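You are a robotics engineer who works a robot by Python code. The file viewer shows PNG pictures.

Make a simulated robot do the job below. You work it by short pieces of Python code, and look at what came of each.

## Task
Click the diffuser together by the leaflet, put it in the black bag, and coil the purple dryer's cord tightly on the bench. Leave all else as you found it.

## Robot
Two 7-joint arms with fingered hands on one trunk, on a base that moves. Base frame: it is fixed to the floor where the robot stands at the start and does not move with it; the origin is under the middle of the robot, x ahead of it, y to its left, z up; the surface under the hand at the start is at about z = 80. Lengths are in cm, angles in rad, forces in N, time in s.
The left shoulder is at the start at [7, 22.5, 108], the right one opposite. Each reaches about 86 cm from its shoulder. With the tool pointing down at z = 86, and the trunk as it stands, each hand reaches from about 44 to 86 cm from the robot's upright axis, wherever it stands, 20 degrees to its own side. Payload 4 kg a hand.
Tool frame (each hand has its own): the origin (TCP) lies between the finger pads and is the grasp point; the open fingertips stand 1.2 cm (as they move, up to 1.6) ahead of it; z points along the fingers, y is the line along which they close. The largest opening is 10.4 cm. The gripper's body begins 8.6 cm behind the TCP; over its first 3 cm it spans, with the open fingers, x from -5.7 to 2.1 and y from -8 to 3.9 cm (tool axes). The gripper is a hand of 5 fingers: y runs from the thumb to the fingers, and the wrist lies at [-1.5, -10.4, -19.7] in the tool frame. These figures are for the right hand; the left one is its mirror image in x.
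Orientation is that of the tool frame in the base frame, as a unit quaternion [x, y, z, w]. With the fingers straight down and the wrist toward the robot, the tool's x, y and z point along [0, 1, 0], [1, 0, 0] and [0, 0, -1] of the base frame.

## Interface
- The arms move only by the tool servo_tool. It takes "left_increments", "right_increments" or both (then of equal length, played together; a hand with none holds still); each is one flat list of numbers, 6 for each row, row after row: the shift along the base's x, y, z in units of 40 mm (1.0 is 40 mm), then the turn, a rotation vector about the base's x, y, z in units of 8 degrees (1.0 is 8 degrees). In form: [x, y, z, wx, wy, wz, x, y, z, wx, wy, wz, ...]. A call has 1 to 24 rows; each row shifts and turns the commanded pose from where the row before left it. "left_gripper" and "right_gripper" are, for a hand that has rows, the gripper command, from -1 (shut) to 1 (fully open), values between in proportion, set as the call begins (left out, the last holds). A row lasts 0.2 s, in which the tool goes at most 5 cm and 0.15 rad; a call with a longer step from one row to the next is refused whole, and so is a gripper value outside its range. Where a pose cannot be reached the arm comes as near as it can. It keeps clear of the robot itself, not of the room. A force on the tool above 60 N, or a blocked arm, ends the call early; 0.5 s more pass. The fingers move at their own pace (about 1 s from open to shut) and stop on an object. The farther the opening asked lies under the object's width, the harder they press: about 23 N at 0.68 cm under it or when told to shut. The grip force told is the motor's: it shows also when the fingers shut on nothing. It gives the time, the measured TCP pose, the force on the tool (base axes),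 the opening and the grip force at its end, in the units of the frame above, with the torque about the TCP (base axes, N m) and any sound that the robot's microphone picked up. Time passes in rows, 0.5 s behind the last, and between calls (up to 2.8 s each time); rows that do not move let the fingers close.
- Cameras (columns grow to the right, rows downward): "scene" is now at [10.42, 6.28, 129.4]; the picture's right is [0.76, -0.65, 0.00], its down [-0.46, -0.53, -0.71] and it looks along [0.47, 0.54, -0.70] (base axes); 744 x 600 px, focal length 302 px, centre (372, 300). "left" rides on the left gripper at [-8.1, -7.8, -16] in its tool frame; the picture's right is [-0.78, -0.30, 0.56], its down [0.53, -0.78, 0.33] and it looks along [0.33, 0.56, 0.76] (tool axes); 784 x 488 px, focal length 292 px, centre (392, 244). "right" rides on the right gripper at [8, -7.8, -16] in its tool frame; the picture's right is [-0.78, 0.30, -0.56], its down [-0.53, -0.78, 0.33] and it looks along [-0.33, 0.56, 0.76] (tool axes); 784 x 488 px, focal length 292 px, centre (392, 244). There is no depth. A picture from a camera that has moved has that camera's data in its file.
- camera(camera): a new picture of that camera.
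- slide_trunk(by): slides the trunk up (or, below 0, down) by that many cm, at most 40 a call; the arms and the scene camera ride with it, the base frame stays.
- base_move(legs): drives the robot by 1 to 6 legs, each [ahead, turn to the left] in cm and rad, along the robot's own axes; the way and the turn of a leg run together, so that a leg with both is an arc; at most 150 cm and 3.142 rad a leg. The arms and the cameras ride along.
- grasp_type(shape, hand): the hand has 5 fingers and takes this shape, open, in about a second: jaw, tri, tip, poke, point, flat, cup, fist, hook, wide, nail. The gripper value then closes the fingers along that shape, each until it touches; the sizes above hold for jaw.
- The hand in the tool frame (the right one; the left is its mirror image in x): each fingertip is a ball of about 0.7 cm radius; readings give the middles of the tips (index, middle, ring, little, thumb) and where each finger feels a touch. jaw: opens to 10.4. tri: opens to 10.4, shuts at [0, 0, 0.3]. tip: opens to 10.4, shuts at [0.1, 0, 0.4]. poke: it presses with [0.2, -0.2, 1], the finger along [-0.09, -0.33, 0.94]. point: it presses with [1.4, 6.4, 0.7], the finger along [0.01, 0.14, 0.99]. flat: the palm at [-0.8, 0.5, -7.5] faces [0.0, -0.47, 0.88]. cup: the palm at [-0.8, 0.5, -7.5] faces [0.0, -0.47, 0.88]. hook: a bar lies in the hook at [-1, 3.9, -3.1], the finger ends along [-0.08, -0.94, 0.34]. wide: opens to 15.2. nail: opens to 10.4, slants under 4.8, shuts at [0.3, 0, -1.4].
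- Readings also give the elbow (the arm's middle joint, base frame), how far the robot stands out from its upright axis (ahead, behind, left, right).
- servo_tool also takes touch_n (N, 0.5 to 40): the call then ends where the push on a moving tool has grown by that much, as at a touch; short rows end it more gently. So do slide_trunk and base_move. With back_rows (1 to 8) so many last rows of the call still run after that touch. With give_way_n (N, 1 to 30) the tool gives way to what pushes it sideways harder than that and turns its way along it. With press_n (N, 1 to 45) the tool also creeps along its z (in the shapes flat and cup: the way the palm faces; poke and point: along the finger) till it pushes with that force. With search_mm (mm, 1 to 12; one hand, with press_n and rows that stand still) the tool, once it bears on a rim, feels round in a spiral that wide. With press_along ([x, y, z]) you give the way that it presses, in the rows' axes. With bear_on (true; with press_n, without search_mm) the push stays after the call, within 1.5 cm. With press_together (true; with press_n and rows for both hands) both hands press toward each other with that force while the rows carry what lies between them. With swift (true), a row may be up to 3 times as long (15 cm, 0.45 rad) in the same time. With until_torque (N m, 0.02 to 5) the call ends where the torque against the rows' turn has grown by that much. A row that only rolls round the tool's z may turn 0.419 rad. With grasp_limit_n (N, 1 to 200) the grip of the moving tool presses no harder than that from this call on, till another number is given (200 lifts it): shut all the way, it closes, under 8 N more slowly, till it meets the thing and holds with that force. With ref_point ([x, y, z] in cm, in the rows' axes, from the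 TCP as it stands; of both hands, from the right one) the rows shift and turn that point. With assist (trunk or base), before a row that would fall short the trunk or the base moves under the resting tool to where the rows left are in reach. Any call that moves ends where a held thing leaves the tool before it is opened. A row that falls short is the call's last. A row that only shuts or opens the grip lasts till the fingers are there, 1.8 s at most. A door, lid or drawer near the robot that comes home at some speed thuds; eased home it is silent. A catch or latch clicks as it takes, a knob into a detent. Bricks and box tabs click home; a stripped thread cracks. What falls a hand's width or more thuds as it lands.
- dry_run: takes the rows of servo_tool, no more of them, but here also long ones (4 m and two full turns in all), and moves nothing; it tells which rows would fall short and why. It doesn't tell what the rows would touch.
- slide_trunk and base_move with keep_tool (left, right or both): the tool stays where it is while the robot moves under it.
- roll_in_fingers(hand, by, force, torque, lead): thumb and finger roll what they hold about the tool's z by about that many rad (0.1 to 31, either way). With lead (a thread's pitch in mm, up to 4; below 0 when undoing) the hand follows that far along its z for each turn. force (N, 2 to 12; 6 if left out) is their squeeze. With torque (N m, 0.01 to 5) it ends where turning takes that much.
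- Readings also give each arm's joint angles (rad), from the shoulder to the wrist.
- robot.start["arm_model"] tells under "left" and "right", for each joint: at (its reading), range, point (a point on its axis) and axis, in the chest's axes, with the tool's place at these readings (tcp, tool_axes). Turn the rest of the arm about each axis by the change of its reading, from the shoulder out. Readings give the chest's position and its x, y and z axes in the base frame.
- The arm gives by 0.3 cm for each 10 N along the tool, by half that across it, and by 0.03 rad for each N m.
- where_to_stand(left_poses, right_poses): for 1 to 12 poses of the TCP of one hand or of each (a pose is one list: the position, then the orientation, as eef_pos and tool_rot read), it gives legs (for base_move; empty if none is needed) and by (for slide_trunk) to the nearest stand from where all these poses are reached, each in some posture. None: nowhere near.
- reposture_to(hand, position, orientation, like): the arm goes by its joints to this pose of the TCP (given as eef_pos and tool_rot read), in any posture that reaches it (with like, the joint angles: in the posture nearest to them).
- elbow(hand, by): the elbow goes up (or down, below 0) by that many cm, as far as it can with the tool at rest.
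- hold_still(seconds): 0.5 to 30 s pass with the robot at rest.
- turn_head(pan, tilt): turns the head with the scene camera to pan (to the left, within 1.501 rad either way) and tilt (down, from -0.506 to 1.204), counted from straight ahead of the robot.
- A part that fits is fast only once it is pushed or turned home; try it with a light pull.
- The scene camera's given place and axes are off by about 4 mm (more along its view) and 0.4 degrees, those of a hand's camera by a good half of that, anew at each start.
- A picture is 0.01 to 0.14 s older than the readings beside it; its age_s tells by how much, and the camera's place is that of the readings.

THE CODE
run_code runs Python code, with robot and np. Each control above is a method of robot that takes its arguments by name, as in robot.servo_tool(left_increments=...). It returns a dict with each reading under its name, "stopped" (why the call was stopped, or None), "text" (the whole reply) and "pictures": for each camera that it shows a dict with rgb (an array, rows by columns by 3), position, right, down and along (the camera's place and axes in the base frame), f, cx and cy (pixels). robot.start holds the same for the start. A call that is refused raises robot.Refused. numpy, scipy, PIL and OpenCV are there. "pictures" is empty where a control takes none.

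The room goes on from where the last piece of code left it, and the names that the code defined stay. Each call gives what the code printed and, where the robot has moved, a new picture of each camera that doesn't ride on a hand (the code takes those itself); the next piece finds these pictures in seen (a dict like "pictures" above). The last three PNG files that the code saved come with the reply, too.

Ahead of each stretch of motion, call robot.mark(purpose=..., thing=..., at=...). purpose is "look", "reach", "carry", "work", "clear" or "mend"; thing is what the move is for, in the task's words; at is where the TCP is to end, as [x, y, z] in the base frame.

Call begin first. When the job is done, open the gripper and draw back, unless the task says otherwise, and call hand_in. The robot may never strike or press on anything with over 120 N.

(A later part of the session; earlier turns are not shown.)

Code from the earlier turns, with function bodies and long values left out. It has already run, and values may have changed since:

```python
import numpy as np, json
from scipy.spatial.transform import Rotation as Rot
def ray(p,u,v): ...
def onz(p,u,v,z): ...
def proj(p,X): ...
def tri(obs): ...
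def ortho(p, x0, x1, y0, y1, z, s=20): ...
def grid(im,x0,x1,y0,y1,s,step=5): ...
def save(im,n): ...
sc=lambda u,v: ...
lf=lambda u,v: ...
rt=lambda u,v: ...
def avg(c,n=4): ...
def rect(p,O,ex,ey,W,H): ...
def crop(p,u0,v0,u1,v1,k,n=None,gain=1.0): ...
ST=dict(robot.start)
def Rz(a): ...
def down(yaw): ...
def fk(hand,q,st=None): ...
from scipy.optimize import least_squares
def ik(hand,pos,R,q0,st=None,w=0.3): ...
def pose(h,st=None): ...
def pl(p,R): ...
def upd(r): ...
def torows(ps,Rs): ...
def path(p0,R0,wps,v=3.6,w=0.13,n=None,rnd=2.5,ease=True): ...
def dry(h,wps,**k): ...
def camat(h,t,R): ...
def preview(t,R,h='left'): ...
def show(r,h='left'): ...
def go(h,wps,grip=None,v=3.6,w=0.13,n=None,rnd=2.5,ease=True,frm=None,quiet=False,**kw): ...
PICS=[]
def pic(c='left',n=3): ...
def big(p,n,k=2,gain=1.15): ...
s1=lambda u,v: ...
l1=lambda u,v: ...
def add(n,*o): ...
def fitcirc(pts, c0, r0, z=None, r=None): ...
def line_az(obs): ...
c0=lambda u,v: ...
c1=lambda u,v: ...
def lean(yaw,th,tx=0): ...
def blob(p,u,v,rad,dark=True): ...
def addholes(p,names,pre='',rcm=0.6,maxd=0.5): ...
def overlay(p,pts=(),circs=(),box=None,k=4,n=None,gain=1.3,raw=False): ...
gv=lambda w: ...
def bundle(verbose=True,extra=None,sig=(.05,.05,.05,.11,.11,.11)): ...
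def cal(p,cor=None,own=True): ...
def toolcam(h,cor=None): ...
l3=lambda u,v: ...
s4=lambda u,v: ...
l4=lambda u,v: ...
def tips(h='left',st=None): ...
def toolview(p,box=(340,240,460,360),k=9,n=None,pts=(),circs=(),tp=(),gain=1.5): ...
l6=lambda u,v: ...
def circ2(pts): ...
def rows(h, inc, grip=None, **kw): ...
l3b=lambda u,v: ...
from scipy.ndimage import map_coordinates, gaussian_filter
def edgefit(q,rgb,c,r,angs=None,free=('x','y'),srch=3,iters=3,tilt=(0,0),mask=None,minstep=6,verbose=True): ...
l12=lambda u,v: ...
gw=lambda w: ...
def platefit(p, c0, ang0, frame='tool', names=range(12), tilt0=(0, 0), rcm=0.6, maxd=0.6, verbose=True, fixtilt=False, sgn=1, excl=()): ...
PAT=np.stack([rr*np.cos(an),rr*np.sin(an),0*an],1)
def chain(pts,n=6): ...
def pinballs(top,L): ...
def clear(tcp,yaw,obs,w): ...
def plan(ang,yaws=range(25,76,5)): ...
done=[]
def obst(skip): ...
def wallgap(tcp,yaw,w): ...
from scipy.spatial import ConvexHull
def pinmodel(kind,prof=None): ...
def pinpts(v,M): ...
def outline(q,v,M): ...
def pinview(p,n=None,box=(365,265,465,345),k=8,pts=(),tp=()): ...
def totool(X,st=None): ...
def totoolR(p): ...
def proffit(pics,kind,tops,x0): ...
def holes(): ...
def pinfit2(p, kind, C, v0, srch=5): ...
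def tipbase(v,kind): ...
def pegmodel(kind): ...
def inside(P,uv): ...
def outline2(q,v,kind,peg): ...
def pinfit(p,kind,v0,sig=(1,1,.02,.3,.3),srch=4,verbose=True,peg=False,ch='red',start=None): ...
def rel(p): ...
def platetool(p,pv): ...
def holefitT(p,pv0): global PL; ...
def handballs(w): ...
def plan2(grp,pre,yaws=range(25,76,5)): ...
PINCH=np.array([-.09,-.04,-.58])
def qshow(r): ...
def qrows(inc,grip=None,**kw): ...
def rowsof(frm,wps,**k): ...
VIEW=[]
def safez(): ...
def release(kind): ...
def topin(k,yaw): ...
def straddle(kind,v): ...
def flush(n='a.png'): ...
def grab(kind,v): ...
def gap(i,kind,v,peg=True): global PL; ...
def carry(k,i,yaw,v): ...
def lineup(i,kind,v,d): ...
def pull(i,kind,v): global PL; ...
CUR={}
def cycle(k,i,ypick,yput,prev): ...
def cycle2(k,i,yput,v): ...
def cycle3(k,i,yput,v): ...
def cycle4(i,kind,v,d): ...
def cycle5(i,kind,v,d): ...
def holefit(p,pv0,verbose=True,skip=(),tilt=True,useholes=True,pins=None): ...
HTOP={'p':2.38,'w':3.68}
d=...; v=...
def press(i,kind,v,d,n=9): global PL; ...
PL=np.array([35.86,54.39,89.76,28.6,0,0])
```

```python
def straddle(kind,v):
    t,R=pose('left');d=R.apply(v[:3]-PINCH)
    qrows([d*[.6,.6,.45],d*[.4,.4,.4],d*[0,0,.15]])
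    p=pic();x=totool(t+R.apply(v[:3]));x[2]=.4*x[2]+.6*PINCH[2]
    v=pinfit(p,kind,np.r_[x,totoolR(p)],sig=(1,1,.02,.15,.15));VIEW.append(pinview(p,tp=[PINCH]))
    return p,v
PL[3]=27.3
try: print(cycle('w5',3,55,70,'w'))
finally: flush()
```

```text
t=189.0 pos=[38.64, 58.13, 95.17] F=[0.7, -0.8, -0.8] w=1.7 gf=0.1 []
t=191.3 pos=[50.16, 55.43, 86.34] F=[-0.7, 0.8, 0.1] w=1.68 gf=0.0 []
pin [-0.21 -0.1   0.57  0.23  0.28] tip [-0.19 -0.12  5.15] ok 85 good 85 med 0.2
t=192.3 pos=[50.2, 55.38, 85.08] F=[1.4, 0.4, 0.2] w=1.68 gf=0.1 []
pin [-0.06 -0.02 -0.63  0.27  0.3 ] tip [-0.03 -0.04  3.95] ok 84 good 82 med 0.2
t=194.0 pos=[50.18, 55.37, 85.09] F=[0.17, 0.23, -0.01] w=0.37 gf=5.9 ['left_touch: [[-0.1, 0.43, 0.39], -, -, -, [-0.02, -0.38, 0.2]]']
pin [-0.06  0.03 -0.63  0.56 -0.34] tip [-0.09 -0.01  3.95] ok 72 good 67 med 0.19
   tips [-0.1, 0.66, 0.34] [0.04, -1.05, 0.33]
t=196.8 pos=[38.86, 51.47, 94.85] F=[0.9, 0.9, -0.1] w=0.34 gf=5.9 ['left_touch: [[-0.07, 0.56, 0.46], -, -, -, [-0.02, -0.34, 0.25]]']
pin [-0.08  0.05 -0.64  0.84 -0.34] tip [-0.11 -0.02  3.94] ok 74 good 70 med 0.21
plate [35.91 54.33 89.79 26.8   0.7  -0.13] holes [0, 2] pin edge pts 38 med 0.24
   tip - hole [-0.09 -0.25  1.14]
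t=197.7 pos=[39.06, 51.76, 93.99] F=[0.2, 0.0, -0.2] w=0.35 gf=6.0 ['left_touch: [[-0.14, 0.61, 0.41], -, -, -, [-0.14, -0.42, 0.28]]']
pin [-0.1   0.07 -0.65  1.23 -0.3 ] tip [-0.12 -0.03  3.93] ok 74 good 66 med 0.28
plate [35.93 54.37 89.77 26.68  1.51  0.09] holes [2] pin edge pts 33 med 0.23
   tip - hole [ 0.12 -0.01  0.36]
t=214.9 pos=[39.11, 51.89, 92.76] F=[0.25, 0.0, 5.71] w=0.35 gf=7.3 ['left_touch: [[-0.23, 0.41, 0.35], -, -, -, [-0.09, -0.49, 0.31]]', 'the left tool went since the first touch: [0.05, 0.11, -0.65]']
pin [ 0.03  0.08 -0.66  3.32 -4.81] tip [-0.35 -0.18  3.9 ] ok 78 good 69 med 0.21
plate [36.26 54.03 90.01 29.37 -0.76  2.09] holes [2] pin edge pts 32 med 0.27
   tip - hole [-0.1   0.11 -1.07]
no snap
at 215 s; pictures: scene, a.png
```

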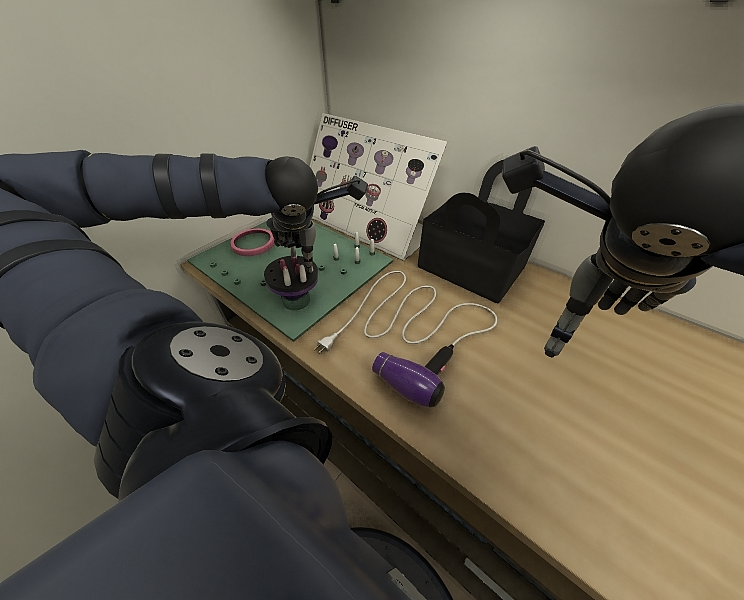

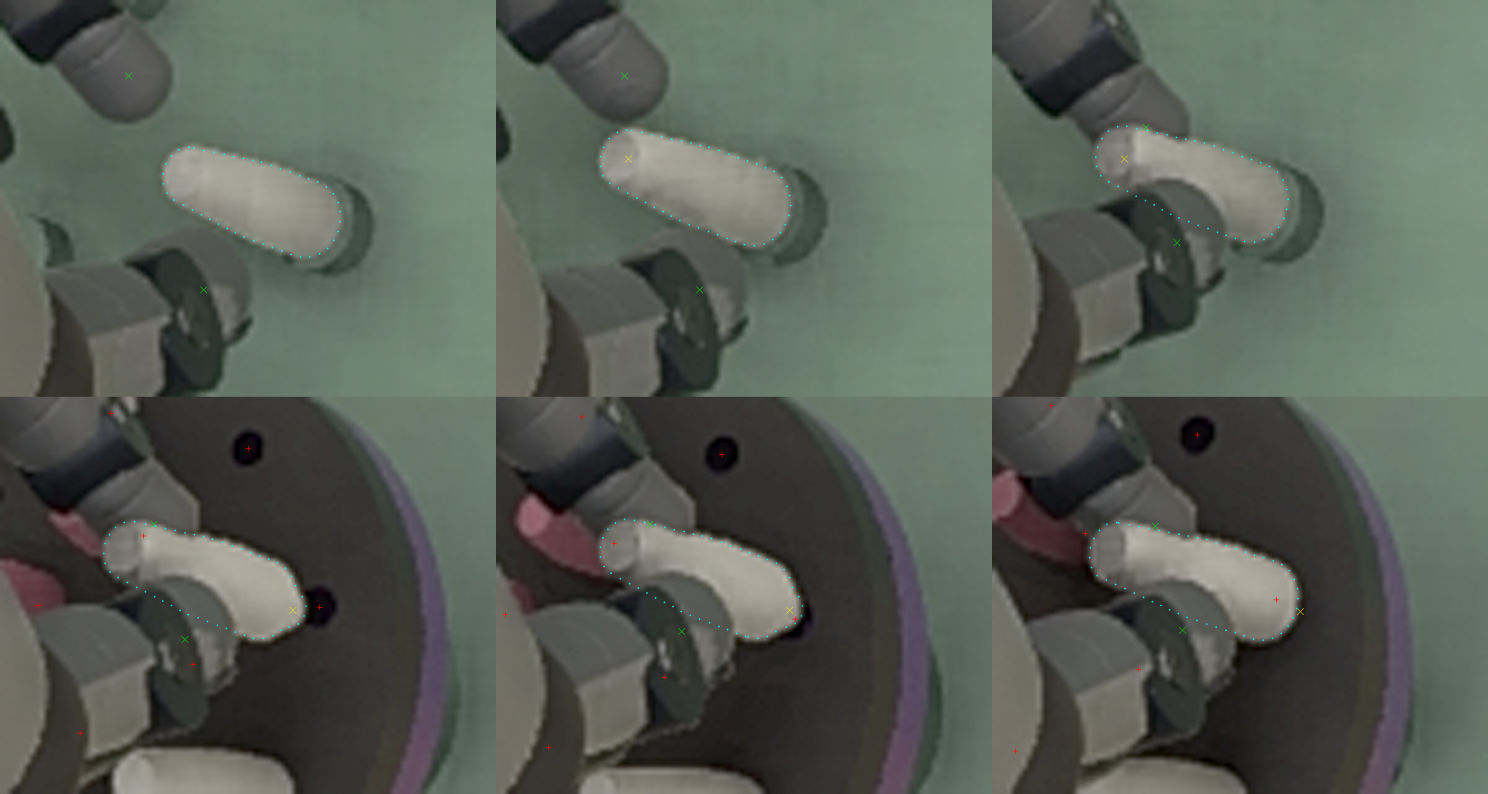

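```python
r=qrows([[0.05,-0.05,0],[0.05,-0.05,0]]+[[0,0,0]]*5,grip=-1,press_n=13,grasp_limit_n=8)
keep=PL.copy();p,v,d=gap(3,'w',CUR['v'],peg=False);PL=keep
if 'snap' in r['text']: r,v,d=pull(3,'w',v)
flush()
```

```text
t=216.5 pos=[39.07, 51.71, 92.31] F=[0.63, -0.3, 10.19] w=0.34 gf=8.0 ['left_touch: [[-0.13, 0.54, 0.41], -, -, -, [-0.05, -0.41, 0.26]]', 'heard: snap']
pin [ 0.05  0.09 -0.67  2.16 -3.31] tip [-0.21 -0.08  3.9 ] ok 76 good 70 med 0.2
plate [36.11 54.06 89.74 29.11  0.17  1.63] holes [2] pin edge pts 26 med 0.35
   tip - hole [-0.07  0.06 -1.23]
t=217.6 pos=[39.15, 51.82, 92.44] F=[0.51, -0.49, 6.56] w=0.33 gf=8.3 ['left_touch: [[-0.03, 0.38, 0.42], -, -, -, [-0.1, -0.5, 0.36]]']
pin [ 0.01  0.03 -0.67  1.84 -2.93] tip [-0.22 -0.11  3.9 ] ok 76 good 72 med 0.2
plate [36.18 54.14 89.79 28.87 -0.25  0.91] holes [2] pin edge pts 26 med 0.26
   tip - hole [-0.07  0.07 -1.21]
at 218 s; pictures: scene, a.png
```

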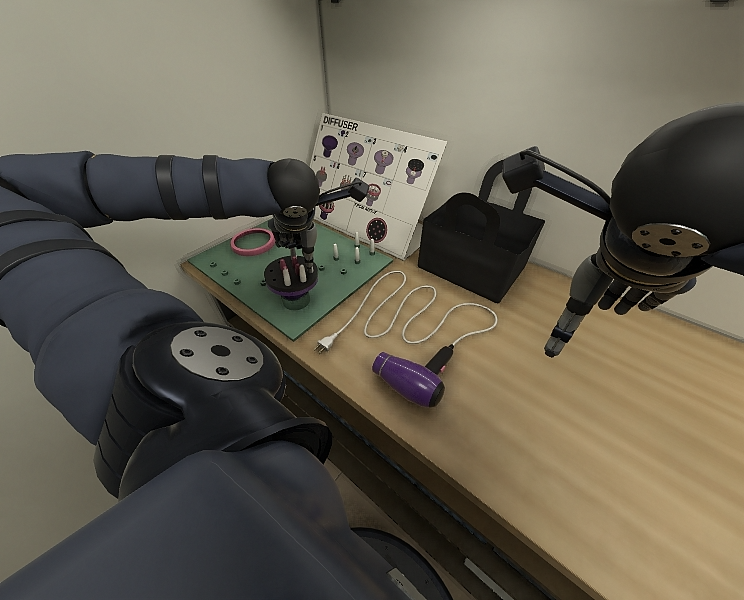

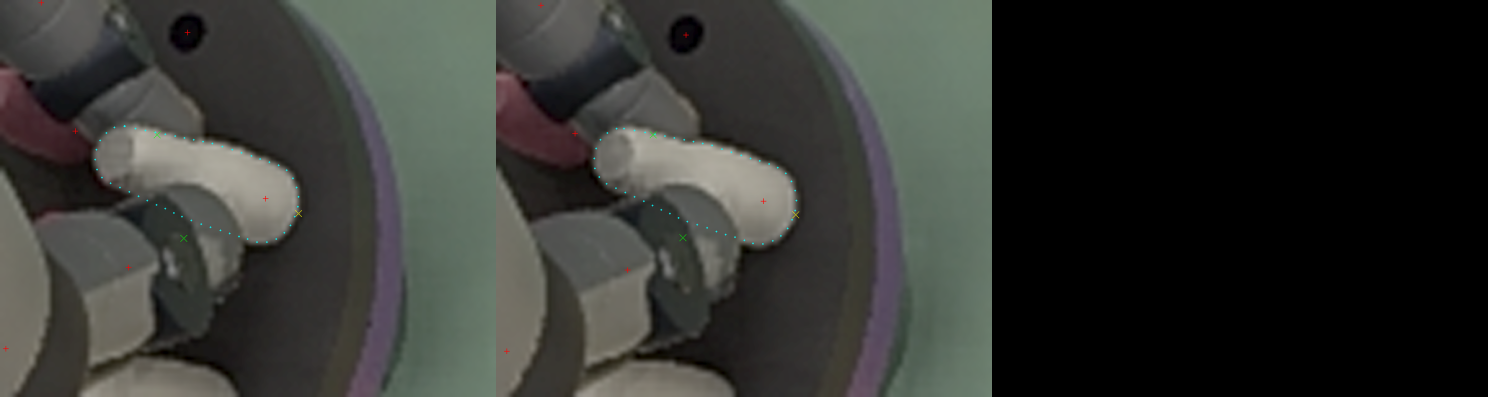

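```python
keep=PL.copy()
r=qrows([[0,0,0.35],[0,0,0.35],[0,0,0],[0,0,0],[0,0,0]]);p,v,d=gap(3,'w',v,peg=False);PL=keep
flush()
def press(i,kind,v,d,n=13):
    global PL
    keep=PL.copy();z0=pose('left')[0][2]
    m=np.r_[-d[:2],-(d[2]+0.35)]
    r=qrows([m*[1,1,.34],m*[0,0,.33],m*[0,0,.33]],touch_n=2.5)
    if r['stopped'] and z0-r['left_eef_pos'][2]<d[2]+0.15: r=qrows([[0,0,0]]*8,grip=-1,press_n=n,search_mm=2,grasp_limit_n=8)
    else: r=qrows([[0,0,0]]*7,grip=-1,press_n=n,grasp_limit_n=8)
    snap='snap' in r['text']
    p,v,d=gap(i,kind,v,peg=False);PL=keep
    return snap,v,d
def pull(i,kind,v):
    global PL
    keep=PL.copy();F=ST.get('left_mean force',[0,0,5])[2]
    h=0.5 if 'commanded pose is now' in ST['text'] else 0.35+0.075*max(F,0)
    r=qrows([[0,0,h/2],[0,0,h/2],[0,0,0],[0,0,0],[0,0,0]])
    p,v,d=gap(i,kind,v,peg=False);PL=keep
    return r,v,d
```

```text
t=218.7 pos=[39.19, 51.9, 92.8] F=[-0.5, 0.24, -1.74] w=0.3 gf=7.9 ['left_touch: [[-0.11, 0.38, 0.44], -, -, -, [-0.06, -0.44, 0.32]]']
pin [-0.09 -0.02 -0.68  0.92  0.48] tip [-0.05 -0.1   3.9 ] ok 71 good 69 med 0.19
plate [36.03 54.4  89.85 28.16 -0.31 -0.17] holes [2] pin edge pts 23 med 0.14
   tip - hole [-0.02 -0.   -0.98]
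at 219 s; pictures: scene, a.png
```

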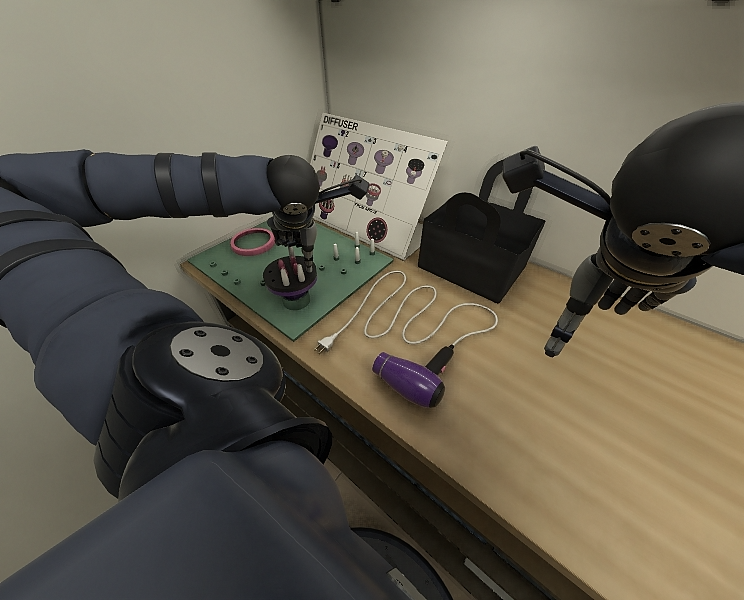

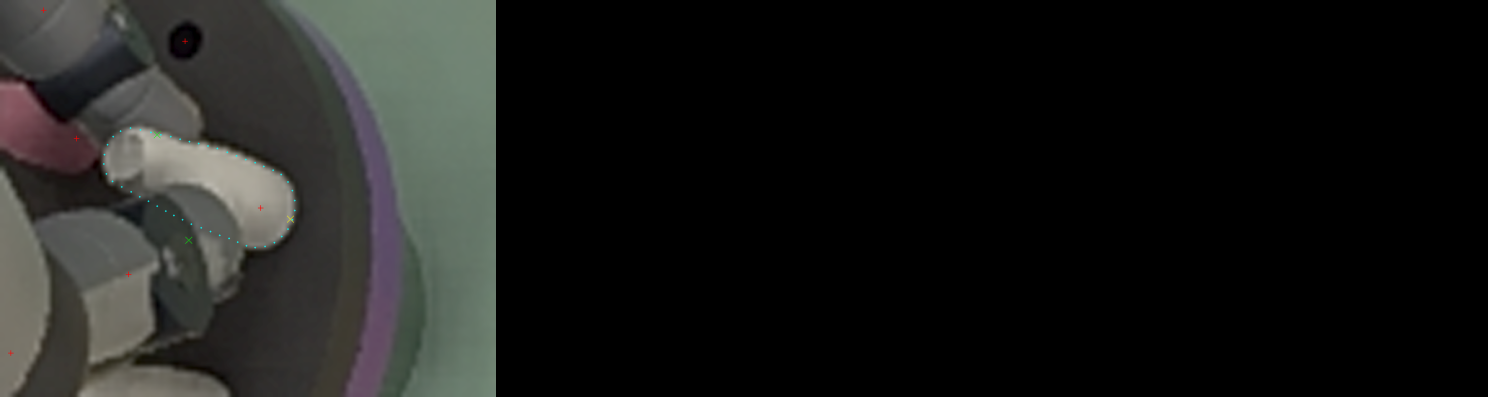

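```python
done.append(3)
import inspect,types
def holefit(p,pv0,verbose=True,skip=(),useholes=True,pins=None,rim=True):
    q=rel(p);v=np.array(pv0,float);g=p['rgb'].astype(float)@[.3,.59,.11];img=gaussian_filter(g,.45)
    pins=list(skip) if pins is None else pins
    W=lambda w,M:w[:3]+Rot.from_rotvec(np.radians([w[4],w[5],0])).apply(Rz(w[3]).apply(M))
    a=np.linspace(0,2*np.pi,24,endpoint=False);cc=np.stack([np.cos(a),np.sin(a),0*a],1)
    mods={}
    for i in pins:
        kind='p' if i>=8 else 'w';M=pinmodel(kind);mods[i]=PAT[i]+M*[1,1,-1]+[0,0,HTOP[kind]]
    if rim:
        a=np.linspace(0,2*np.pi,180,endpoint=False);c5=RIM[0]*np.stack([np.cos(a),np.sin(a),0*a],1);mods['rim']=np.vstack([c5,c5-[0,0,RIM[1]]])
    tcam=toolcam('left');hb=handballs(0.6);hu=proj(tcam,hb[:,:3]);hr=hb[:,3]*292/((hb[:,:3]-tcam['position'])@tcam['along'])+1.5
    hp=np.array([[-.1,-.05,z] for z in np.arange(-.4,4.1,.4)]);hu=np.vstack([hu,proj(tcam,hp)]);hr=np.r_[hr,[10.5]*len(hp)]
    srch=6.
    for it in range(6):
        Xs=W(v,PAT);uv=proj(q,Xs);s=q['f']/((Xs-q['position'])@q['along']);idx=[];ob=[]
        for i in range(12):
            if i in skip or not useholes: continue
            b=blob(p,*uv[i],.55*s[i])
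            if b is None or np.hypot(*(np.array(b)-uv[i]))>(.6 if it<2 else .15)*s[i]: continue
            d=np.array(b)-uv[i]-.5
            o=proj(q,Xs[i]+.45*cc)+d;n=proj(q,Xs[i]+.19*cc)+d
            go_=map_coordinates(g,[o[:,1],o[:,0]],order=1);gi=map_coordinates(g,[n[:,1],n[:,0]],order=1);m=np.median(go_)
            if go_.min()<.72*m or go_.max()>1.3*m or np.median(gi)>.45*m or gi.max()>.6*m: continue
            idx.append(i);ob.append(b)
        ob=np.array(ob).reshape(-1,2);MM=[np.zeros((0,3))];NN=[np.zeros((0,2))];isr=[]
        for i,M in mods.items():
            if i=='rim' and it<2: continue
            u=proj(q,W(v,M));h=ConvexHull(u).vertices;P=u[h];Q=np.roll(P,-1,0);L=np.linalg.norm(Q-P,axis=1);c=np.r_[0,np.cumsum(L)]
            ss=np.arange(0,c[-1],2.0 if i!='rim' else 4.0);j=np.searchsorted(c,ss,side='right')-1;f_=((ss-c[j])/L[j])[:,None]
            MM.append(M[h[j]]*(1-f_)+M[np.roll(h,-1)[j]]*f_);tg=(Q-P)[j]/L[j][:,None];NN.append(np.stack([tg[:,1],-tg[:,0]],1)*(-1 if i=='rim' else 1));isr+=[i=='rim']*len(ss)
        MM=np.vstack(MM);NN=np.vstack(NN);ok=np.zeros(0,bool);E=np.zeros((0,2));isr=np.array(isr,bool)
        if len(MM):
            u=proj(q,W(v,MM));sx=np.arange(-srch,srch+.01,.1);S=u[:,None]+sx[None,:,None]*NN[:,None]-.5
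            gr=-np.gradient(map_coordinates(img,[S[...,1],S[...,0]],order=3,mode='nearest'),.1,axis=1);j=gr.argmax(1);E=u+sx[j][:,None]*NN
            ok=(j>0)&(j<len(sx)-1)&(gr.max(1)>8)&((np.linalg.norm(E[:,None]-hu[None],axis=2)-hr).min(1)>0)
        def f(w):
            e=((proj(q,W(w,MM))-E)*NN).sum(1)[ok]/max(.6,srch/2) if ok.any() else []
            hh=(proj(q,W(w,PAT)[idx])-ob).ravel()/.15 if idx else []
            return np.r_[hh,e,(w[2]-pv0[2])/.1,(w[3]-pv0[3])/3,w[4:]/1.0,(w[:2]-pv0[:2])/1.0]
        sol=least_squares(f,v,loss='cauchy' if it>1 else 'soft_l1',f_scale=1.5);v=sol.x;srch=max(1.6,srch*.6)
    e=sol.fun[2*len(idx):-6]*.8
    if verbose: print('plate',v,'holes',idx,'pin pts',int((ok&~isr).sum()),'rim pts',int((ok&isr).sum()),'rim res',np.median(e[isr[ok]]).round(2) if (ok&isr).any() else '')
    return v,W(v,PAT)
RIM=[5.5,1.0]
LP_=[p for p in PICS if p['cam']=='left']
for p in LP_[-16:]: print(p['st']['time_s'],end=' ')
print()
T1=[p for p in LP_ if abs(p['st']['time_s']-181.2)<.05][0];T2=[p for p in LP_ if abs(p['st']['time_s']-196.8)<.05][0];T3=[p for p in LP_ if abs(p['st']['time_s']-197.7)<.05][0]
for p,sk,i in ((T1,[8,9,10,11,5,4],1),(T2,[8,9,10,11,5,4,1],3),(T3,[8,9,10,11,5,4,1],3)):
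    for kw in (dict(rim=False),dict(),dict(useholes=False)):
        pv,Hs=holefit(p,PL,skip=sk,**kw);print('     hole',Hs[i])
```

```text
176.6 178.3 181.2 182.3 182.9 186.6 187.7 191.3 192.3 194.0 196.8 197.7 214.9 216.5 217.6 218.7 
plate [35.91 54.38 89.68 27.67  0.13  0.48] holes [0, 2, 3, 6, 7] pin pts 231 rim pts 0 rim res 
     hole [38.54 57.53 89.67]
plate [35.92 54.41 89.61 27.65  0.35  0.31] holes [0, 2, 3, 6, 7] pin pts 228 rim pts 104 rim res -0.2
     hole [38.54 57.55 89.62]
plate [35.92 54.41 89.6  27.71  0.3   0.25] holes [] pin pts 228 rim pts 105 rim res -0.1
     hole [38.54 57.56 89.61]
plate [35.92 54.33 89.8  26.81  0.67 -0.1 ] holes [0, 2] pin pts 39 rim pts 0 rim res 
     hole [39.02 51.66 89.77]
plate [35.9  54.36 89.77 26.77  0.63  0.  ] holes [0, 2] pin pts 38 rim pts 53 rim res -0.1
     hole [39.01 51.68 89.74]
plate [35.9  54.37 89.73 26.5   0.65 -0.09] holes [] pin pts 39 rim pts 52 rim res -0.1
     hole [38.99 51.68 89.7 ]
plate [35.93 54.37 89.77 26.7   1.46  0.1 ] holes [2] pin pts 33 rim pts 0 rim res 
     hole [39.03 51.69 89.7 ]
plate [35.91 54.38 89.72 26.88  0.88  0.04] holes [2] pin pts 31 rim pts 53 rim res -0.09
     hole [39.02 51.72 89.68]
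plate [35.9  54.4  89.68 26.7   0.85  0.11] holes [] pin pts 31 rim pts 53 rim res -0.07
     hole [39.   51.72 89.64]
at 219 s; pictures: none, as the robot has not moved
```

```python
PL=np.array([35.9,54.38,89.74,27.5,0,0])
print(plan2((0,2,6,7),tuple(done),range(25,76,5)))
try: print(cycle('w4',2,45,37,'w'))
finally: flush()
```

```text
(0.6, 2.8242763372300055, ((2, 35, 0.57), (0, 35, 0.78), (7, 65, 0.73), (6, 30, 0.74)))
t=220.0 pos=[39.06, 51.69, 95.17] F=[0.4, 0.0, -0.9] w=1.7 gf=0.0 []
t=222.7 pos=[52.22, 61.23, 86.12] F=[-0.1, 0.3, 0.3] w=1.71 gf=0.0 []
pin [-0.09 -0.01  0.39  0.08  0.21] tip [-0.07 -0.01  4.97] ok 77 good 77 med 0.1
t=223.7 pos=[52.18, 61.27, 85.02] F=[0.8, -0.4, -0.6] w=1.71 gf=0.1 []
pin [-0.11 -0.12 -0.64  0.11  0.21] tip [-0.1  -0.13  3.94] ok 80 good 76 med 0.19
t=225.3 pos=[52.19, 61.27, 85.02] F=[0.01, -0.21, 0.2] w=0.43 gf=6.4 ['left_touch: [[-0.06, 0.41, 0.45], -, -, -, [-0.01, -0.52, 0.36]]']
pin [-0.08 -0.09 -0.64  0.65 -0.43] tip [-0.12 -0.14  3.94] ok 71 good 69 med 0.11
   tips [-0.12, 0.9, 0.37] [-0.03, -1.04, 0.3]
t=228.3 pos=[39.9, 54.84, 94.79] F=[0.5, 0.3, 0.3] w=0.29 gf=6.5 ['left_touch: [[-0.2, 0.45, 0.49], -, -, -, [-0.07, -0.5, 0.4]]']
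pin [-0.19 -0.08 -0.64  1.58 -0.24] tip [-0.21 -0.21  3.94] ok 73 good 69 med 0.2
plate [35.81 54.39 89.82 27.78  0.27  0.47] holes [0, 6, 7] pin pts 249 rim pts 83 rim res -0.3
   tip - hole [-0.02 -0.23  1.07]
t=229.2 pos=[39.99, 54.94, 93.94] F=[0.2, 0.0, -0.5] w=0.29 gf=5.9 ['left_touch: [[-0.14, 0.37, 0.48], -, -, -, [-0.11, -0.5, 0.43]]']
pin [-0.2  -0.09 -0.65  1.51 -0.09] tip [-0.2  -0.21  3.93] ok 72 good 68 med 0.2
plate [35.87 54.26 89.7  27.77  0.34  0.42] holes [0, 6, 7] pin pts 255 rim pts 86 rim res -0.3
   tip - hole [0.01 0.01 0.34]
t=230.1 pos=[40.02, 55.03, 93.41] F=[-0.6, -0.6, 2.0] w=0.29 gf=6.0 ['left_touch: [[-0.15, 0.33, 0.57], -, -, -, [-0.12, -0.52, 0.41]]']
t=231.7 pos=[40.15, 54.93, 92.56] F=[0.33, -0.04, 6.76] w=0.19 gf=8.1 ['left_touch: [[-0.08, 0.58, 0.54], -, -, -, [-0.03, -0.51, 0.46]]', 'heard: snap']
pin [-0.02  0.11 -0.65  4.62 -3.  ] tip [-0.26 -0.26  3.91] ok 77 good 73 med 0.11
plate [36.05 54.24 89.69 27.77  0.28  0.8 ] holes [7] pin pts 256 rim pts 93 rim res -0.2
   tip - hole [-0.   -0.04 -0.99]
t=232.8 pos=[40.08, 54.96, 92.87] F=[-0.5, -0.07, -1.03] w=0.19 gf=7.5 ['left_touch: [[-0.05, 0.49, 0.47], -, -, -, [-0.14, -0.61, 0.41]]']
pin [-0.15 -0.05 -0.65  2.29 -0.44] tip [-0.19 -0.23  3.92] ok 72 good 69 med 0.1
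plate [35.96 54.37 89.79 27.76  0.27  0.19] holes [6, 7] pin pts 250 rim pts 90 rim res -0.3
   tip - hole [-0.01 -0.08 -0.83]
ok
at 233 s; pictures: scene, a.png
```

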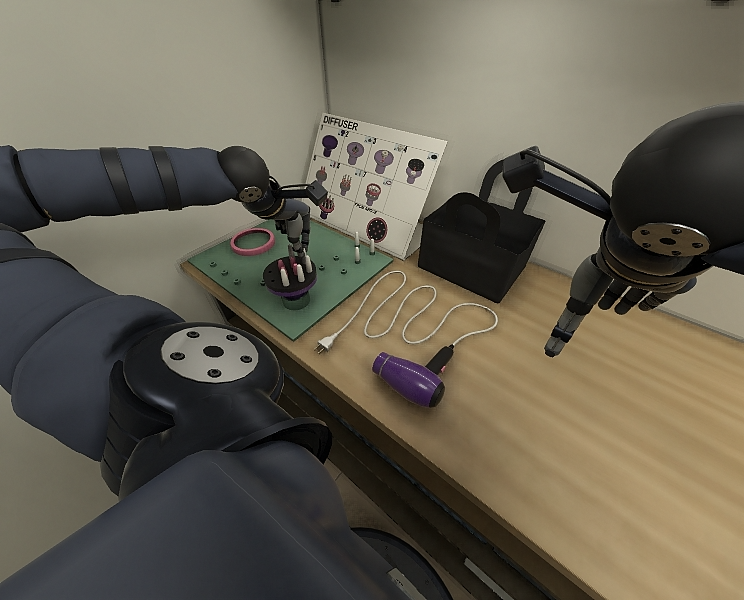

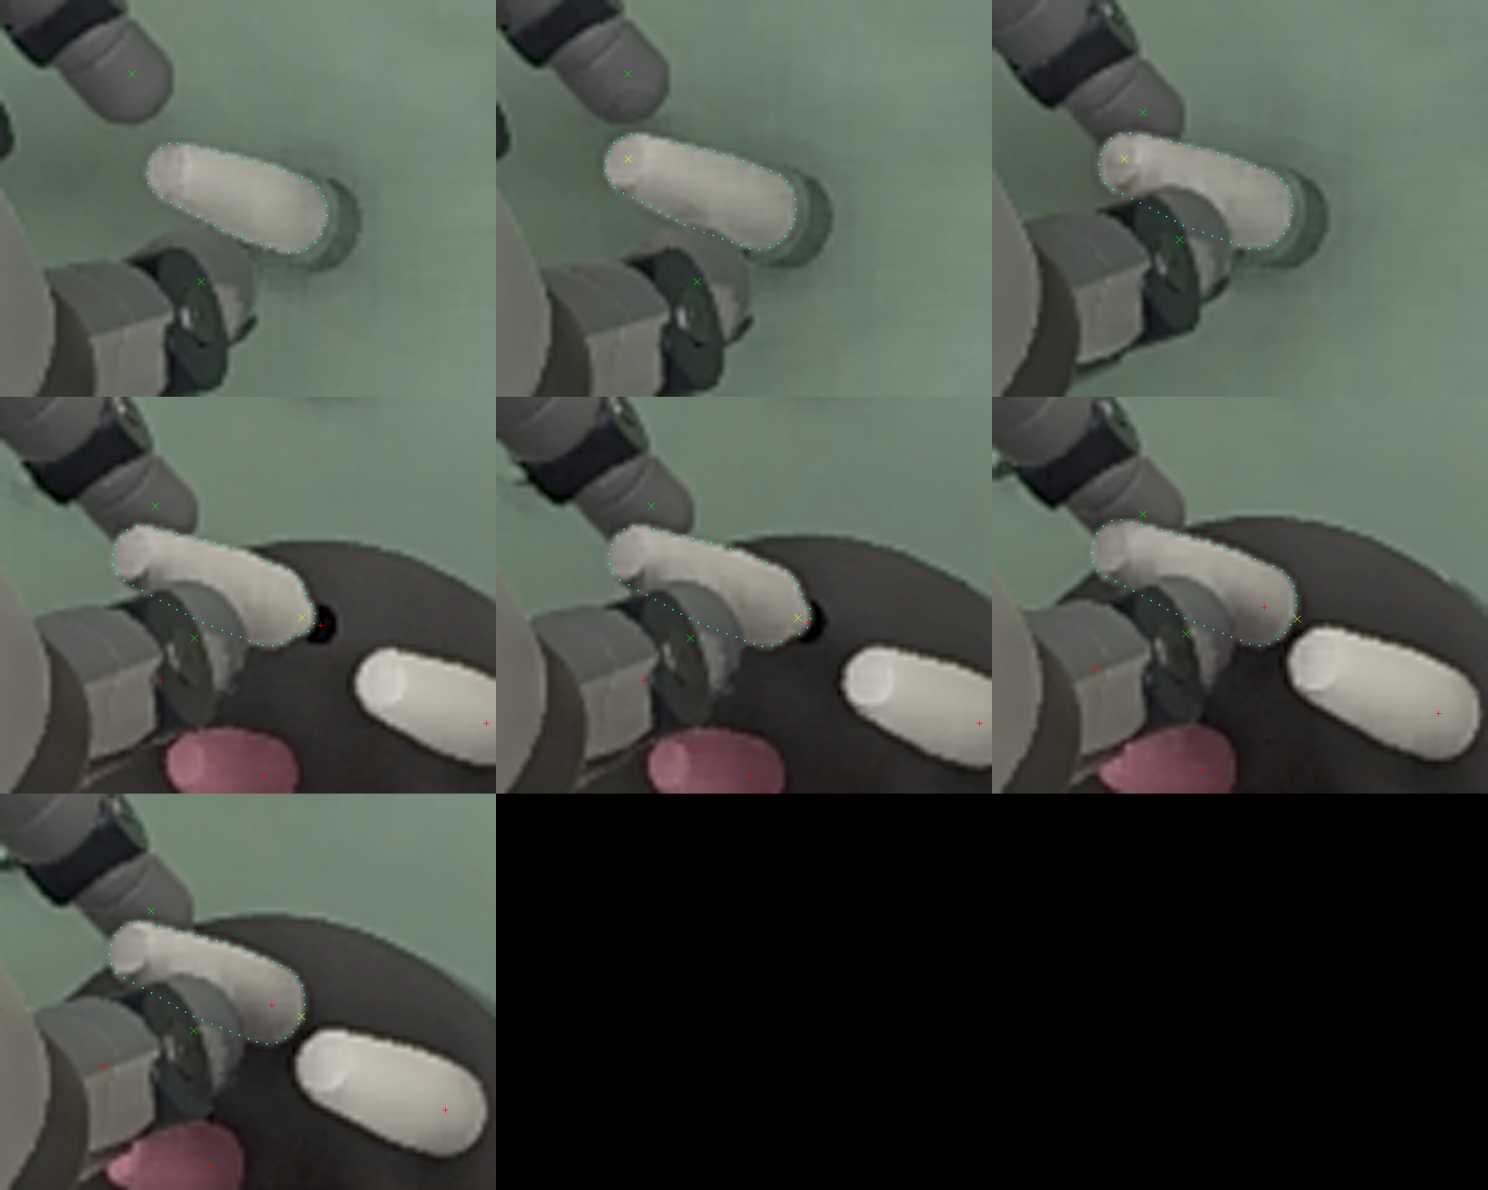

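```python
try: print(cycle('w6',0,45,35,'w'))
finally: flush()
```

```text
t=234.1 pos=[40.08, 55.1, 94.96] F=[0.6, -0.3, -0.1] w=1.84 gf=0.0 []
t=236.7 pos=[55.61, 56.12, 86.42] F=[-0.1, -0.7, -0.7] w=1.84 gf=0.0 []
pin [-0.02 -0.07  0.66  0.11 -0.15] tip [-0.03 -0.07  5.24] ok 75 good 70 med 0.19
t=237.6 pos=[55.3, 56.31, 85.07] F=[-0.7, -0.4, 0.4] w=1.84 gf=0.1 []
pin [-0.18  0.12 -0.63  0.21 -0.12] tip [-0.19  0.1   3.95] ok 96 good 91 med 0.2
t=239.3 pos=[55.32, 56.32, 85.07] F=[0.03, 0.13, 0.02] w=0.72 gf=6.0 ['left_touch: [[-0.14, 0.5, 0.46], -, -, -, [-0.17, -0.49, 0.25]]']
pin [-0.24 -0.   -0.63 -0.87  1.08] tip [-0.15  0.07  3.95] ok 71 good 66 med 0.2
   tips [-0.07, 0.98, 0.41] [0.02, -1.04, 0.18]
t=242.8 pos=[35.44, 58.65, 94.6] F=[0.7, 0.1, 0.1] w=0.6 gf=5.5 ['left_touch: [[-0.2, 0.55, 0.38], -, -, -, [-0.17, -0.32, 0.28]]']
pin [-0.25 -0.01 -0.63 -0.27  1.12] tip [-0.16  0.01  3.94] ok 69 good 66 med 0.11
plate [35.99 54.44 89.76 27.99  0.36  0.35] holes [6, 7] pin pts 347 rim pts 102 rim res -0.3
   tip - hole [-0.07 -0.01  0.87]
t=243.9 pos=[35.45, 58.6, 94.11] F=[0.1, 0.4, 0.0] w=0.6 gf=6.1 ['left_touch: [[-0.32, 0.43, 0.45], -, -, -, [-0.24, -0.34, 0.27]]']
pin [-0.25 -0.01 -0.64 -0.23  1.11] tip [-0.16  0.01  3.94] ok 69 good 66 med 0.19
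plate [35.94 54.4  89.84 28.22  0.31  0.35] holes [6, 7] pin pts 356 rim pts 98 rim res -0.21
   tip - hole [ 0.01 -0.01  0.3 ]
t=244.8 pos=[35.38, 58.58, 93.53] F=[-0.6, 0.5, 0.3] w=0.6 gf=6.2 ['left_touch: [[-0.19, 0.5, 0.39], -, -, -, [-0.13, -0.42, 0.36]]']
t=246.5 pos=[35.5, 58.7, 92.79] F=[-0.08, 0.51, 7.31] w=0.76 gf=8.2 ['left_touch: [[-0.21, 0.48, 0.44], -, -, -, [-0.18, -0.42, 0.36]]']
pin [-0.3   0.03 -0.64 -1.44  5.03] tip [0.1  0.14 3.92] ok 66 good 64 med 0.11
plate [35.91 54.7  89.76 27.36 -1.58  0.12] holes [6, 7] pin pts 384 rim pts 104 rim res -0.2
   tip - hole [ 0.01  0.11 -0.78]
no snap
at 247 s; pictures: scene, a.png
```

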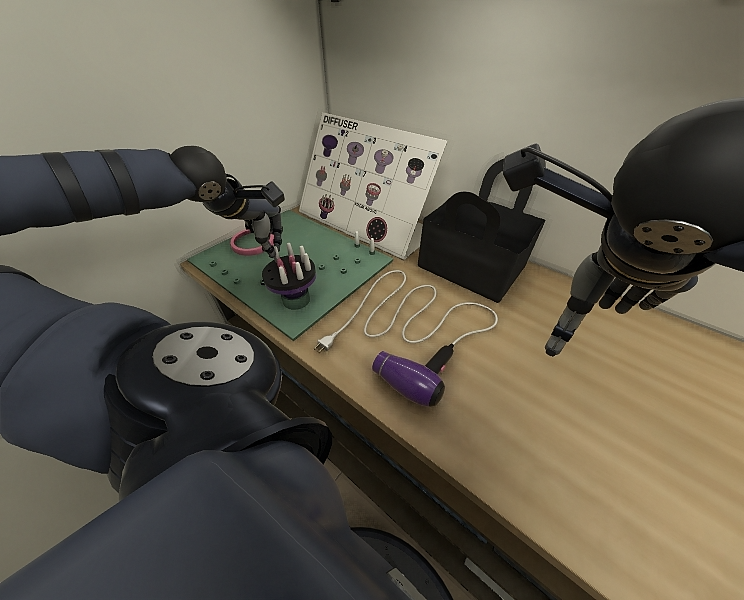

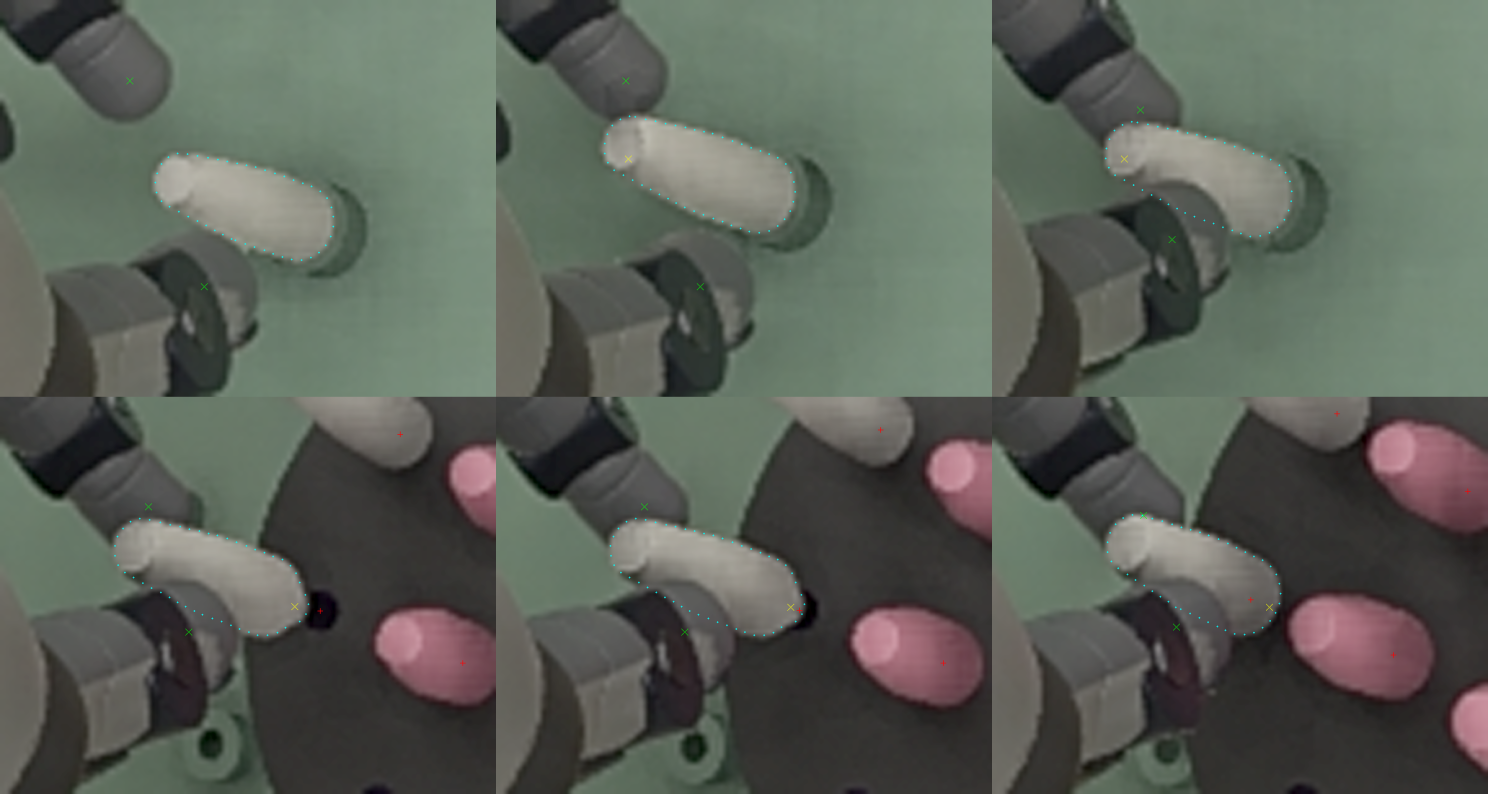

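```python
def again(i,v,n=13):
    global PL
    t,R=pose('left');lean_=pinpts(v,np.array([0,0,4.0]))-v[:3];m=R.apply([lean_[0],lean_[1],0])*.5
    r=qrows([m/2,m/2]+[[0,0,0]]*5,grip=-1,press_n=n,grasp_limit_n=8)
    keep=PL.copy();p,v,d=gap(i,'w',v,peg=False);PL=keep
    if 'snap' not in r['text']: return 'no snap'
    r,v,d=pull(i,'w',v)
    if r['left_mean force'][2]>-0.6 and d[2]>-0.8: return 'check pull'
    done.append(i);return 'ok'
try: print(again(0,CUR['v']))
finally: flush()
```

```text
t=248.3 pos=[35.34, 58.83, 92.47] F=[0.3, 1.18, 9.66] w=0.76 gf=7.8 ['left_touch: [[-0.26, 0.45, 0.41], -, -, -, [-0.21, -0.5, 0.33]]', 'heard: snap']
pin [-0.2   0.1  -0.64 -0.41  1.64] tip [-0.07  0.13  3.94] ok 68 good 65 med 0.11
plate [35.83 54.66 89.89 27.35 -1.89  0.01] holes [6, 7] pin pts 392 rim pts 108 rim res -0.2
   tip - hole [ 0.03  0.14 -1.22]
t=249.6 pos=[35.35, 58.79, 92.78] F=[0.22, -0.87, -1.43] w=0.74 gf=7.5 ['left_touch: [[-0.25, 0.38, 0.45], -, -, -, [-0.29, -0.55, 0.36]]']
pin [-0.3   0.03 -0.64  1.47 -0.37] tip [-0.33 -0.09  3.94] ok 72 good 70 med 0.19
plate [35.93 54.38 89.81 29.14  0.99  1.05] holes [6, 7] pin pts 373 rim pts 104 rim res -0.2
   tip - hole [-0.01  0.02 -1.04]
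ok
at 250 s; pictures: scene, a.png
```

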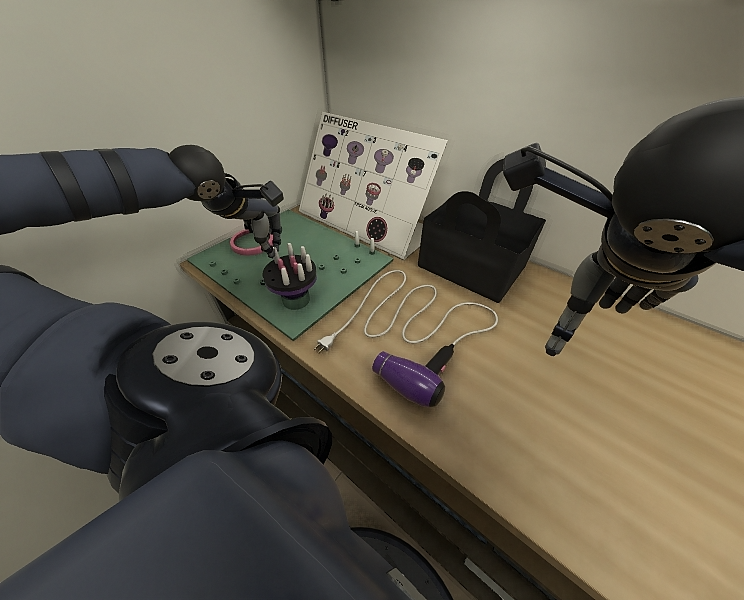

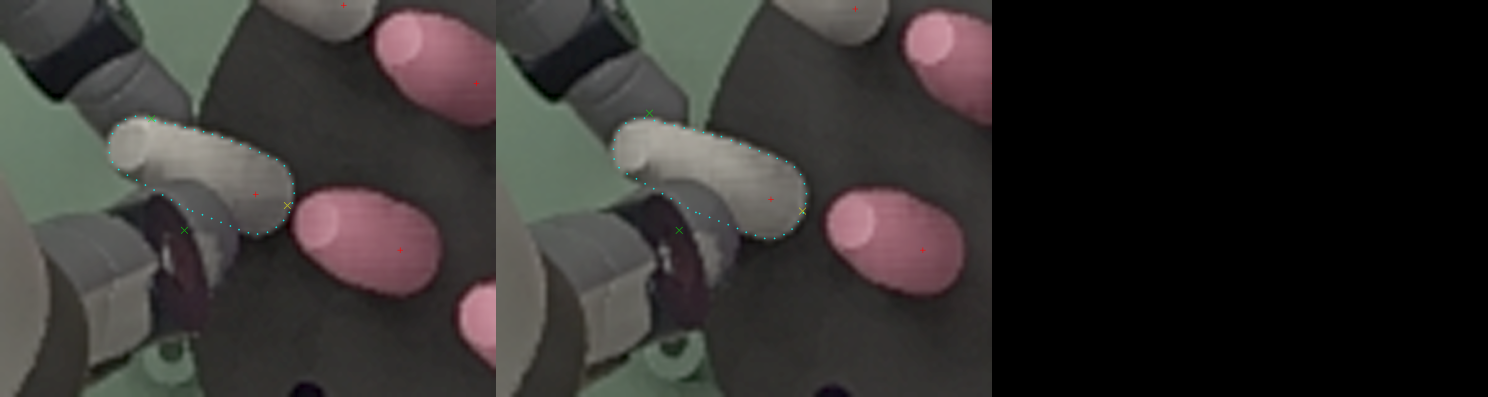

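```python
def press(i,kind,v,d,n=13):
    global PL
    keep=PL.copy();z0=pose('left')[0][2]
    m=np.r_[-d[:2],-(d[2]+0.35)]
    r=qrows([m*[1,1,.34],m*[0,0,.33],m*[0,0,.33]],touch_n=2.5)
    if r['stopped'] and z0-r['left_eef_pos'][2]<d[2]+0.15: r=qrows([[0,0,0]]*8,grip=-1,press_n=n,search_mm=2,grasp_limit_n=8)
    else: r=qrows([[0,0,0]]*12,grip=-1,press_n=n,grasp_limit_n=8)
    snap='snap' in r['text']
    p,v,d=gap(i,kind,v,peg=False);PL=keep
    return snap,v,d
try: print(cycle('w7',7,42,65,'w'))
finally: flush()
```

```text
t=251.0 pos=[35.21, 58.67, 94.96] F=[0.8, -1.1, -0.5] w=1.84 gf=0.0 []
t=254.3 pos=[60.07, 61.99, 86.31] F=[0.1, 0.1, 0.3] w=1.94 gf=0.1 []
pin [-0.13 -0.14  0.56 -0.25  0.23] tip [-0.11 -0.12  5.14] ok 78 good 76 med 0.2
t=255.1 pos=[60.0, 62.0, 85.2] F=[0.5, 0.1, 1.3] w=1.94 gf=0.0 []
pin [ 0.   -0.09 -0.57 -0.18  0.13] tip [ 0.01 -0.08  4.01] ok 79 good 78 med 0.2
t=255.6 pos=[59.98, 61.98, 85.08] F=[-0.3, 0.5, -0.2] w=1.94 gf=0.0 []
pin [-0.07  0.02 -0.58 -0.11  0.11] tip [-0.06  0.03  4.  ] ok 85 good 79 med 0.2
t=257.1 pos=[59.99, 62.0, 85.09] F=[0.36, 0.14, 0.24] w=0.56 gf=5.5 ['left_touch: [[-0.18, 0.4, 0.48], -, -, -, [-0.11, -0.57, 0.31]]']
pin [-0.14 -0.15 -0.58 -1.5   0.45] tip [-0.1  -0.03  4.  ] ok 68 good 63 med 0.1
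   tips [-0.3, 0.94, 0.37] [0.03, -1.11, 0.39]
t=261.0 pos=[32.51, 57.24, 94.71] F=[-0.5, -0.2, 0.5] w=0.44 gf=6.2 ['left_touch: [[-0.14, 0.43, 0.49], -, -, -, [-0.33, -0.53, 0.28]]']
pin [-0.26 -0.11 -0.58  0.8   0.41] tip [-0.23 -0.18  4.  ] ok 72 good 69 med 0.19
plate [35.83 54.46 89.75 29.46  0.21  0.5 ] holes [6] pin pts 395 rim pts 99 rim res -0.3
   tip - hole [0.05 0.01 0.93]
t=261.9 pos=[32.55, 57.06, 94.13] F=[0.3, 0.5, 0.0] w=0.49 gf=6.0 ['left_touch: [[-0.18, 0.38, 0.4], -, -, -, [-0.25, -0.51, 0.26]]']
pin [-0.25 -0.12 -0.59  1.55  0.76] tip [-0.19 -0.25  3.99] ok 70 good 67 med 0.19
plate [35.88 54.29 89.75 29.33  0.09  0.49] holes [6] pin pts 404 rim pts 102 rim res -0.21
   tip - hole [-0.04 -0.06  0.35]
t=262.8 pos=[32.6, 57.09, 93.5] F=[0.5, 0.6, 1.2] w=0.47 gf=6.4 ['left_touch: [[-0.12, 0.45, 0.56], -, -, -, [-0.2, -0.57, 0.29]]']
t=265.4 pos=[32.64, 57.08, 92.61] F=[-0.01, 0.53, 8.41] w=0.38 gf=8.1 ['left_touch: [[-0.21, 0.47, 0.51], -, -, -, [-0.11, -0.55, 0.4]]', 'heard: snap']
pin [-0.06 -0.05 -0.59  0.16  1.24] tip [ 0.04 -0.06  3.99] ok 64 good 61 med 0.11
plate [35.82 54.41 89.81 28.65 -0.3  -0.23] holes [6] pin pts 444 rim pts 101 rim res -0.29
   tip - hole [-0.02  0.09 -1.16]
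t=266.7 pos=[32.54, 57.11, 92.96] F=[0.37, -0.41, -1.23] w=0.72 gf=3.8 ['left_touch: [[-0.15, 0.46, 0.39], -, -, -, [-0.22, -0.67, 0.32]]']
pin [-0.28 -0.1  -0.59  1.23  0.91] tip [-0.2  -0.2   3.99] ok 69 good 66 med 0.11
plate [35.98 54.42 89.85 31.3   0.09  1.94] holes [6] pin pts 426 rim pts 100 rim res -0.2
   tip - hole [-0.02  0.01 -1.  ]
ok
at 267 s; pictures: scene, a.png
```

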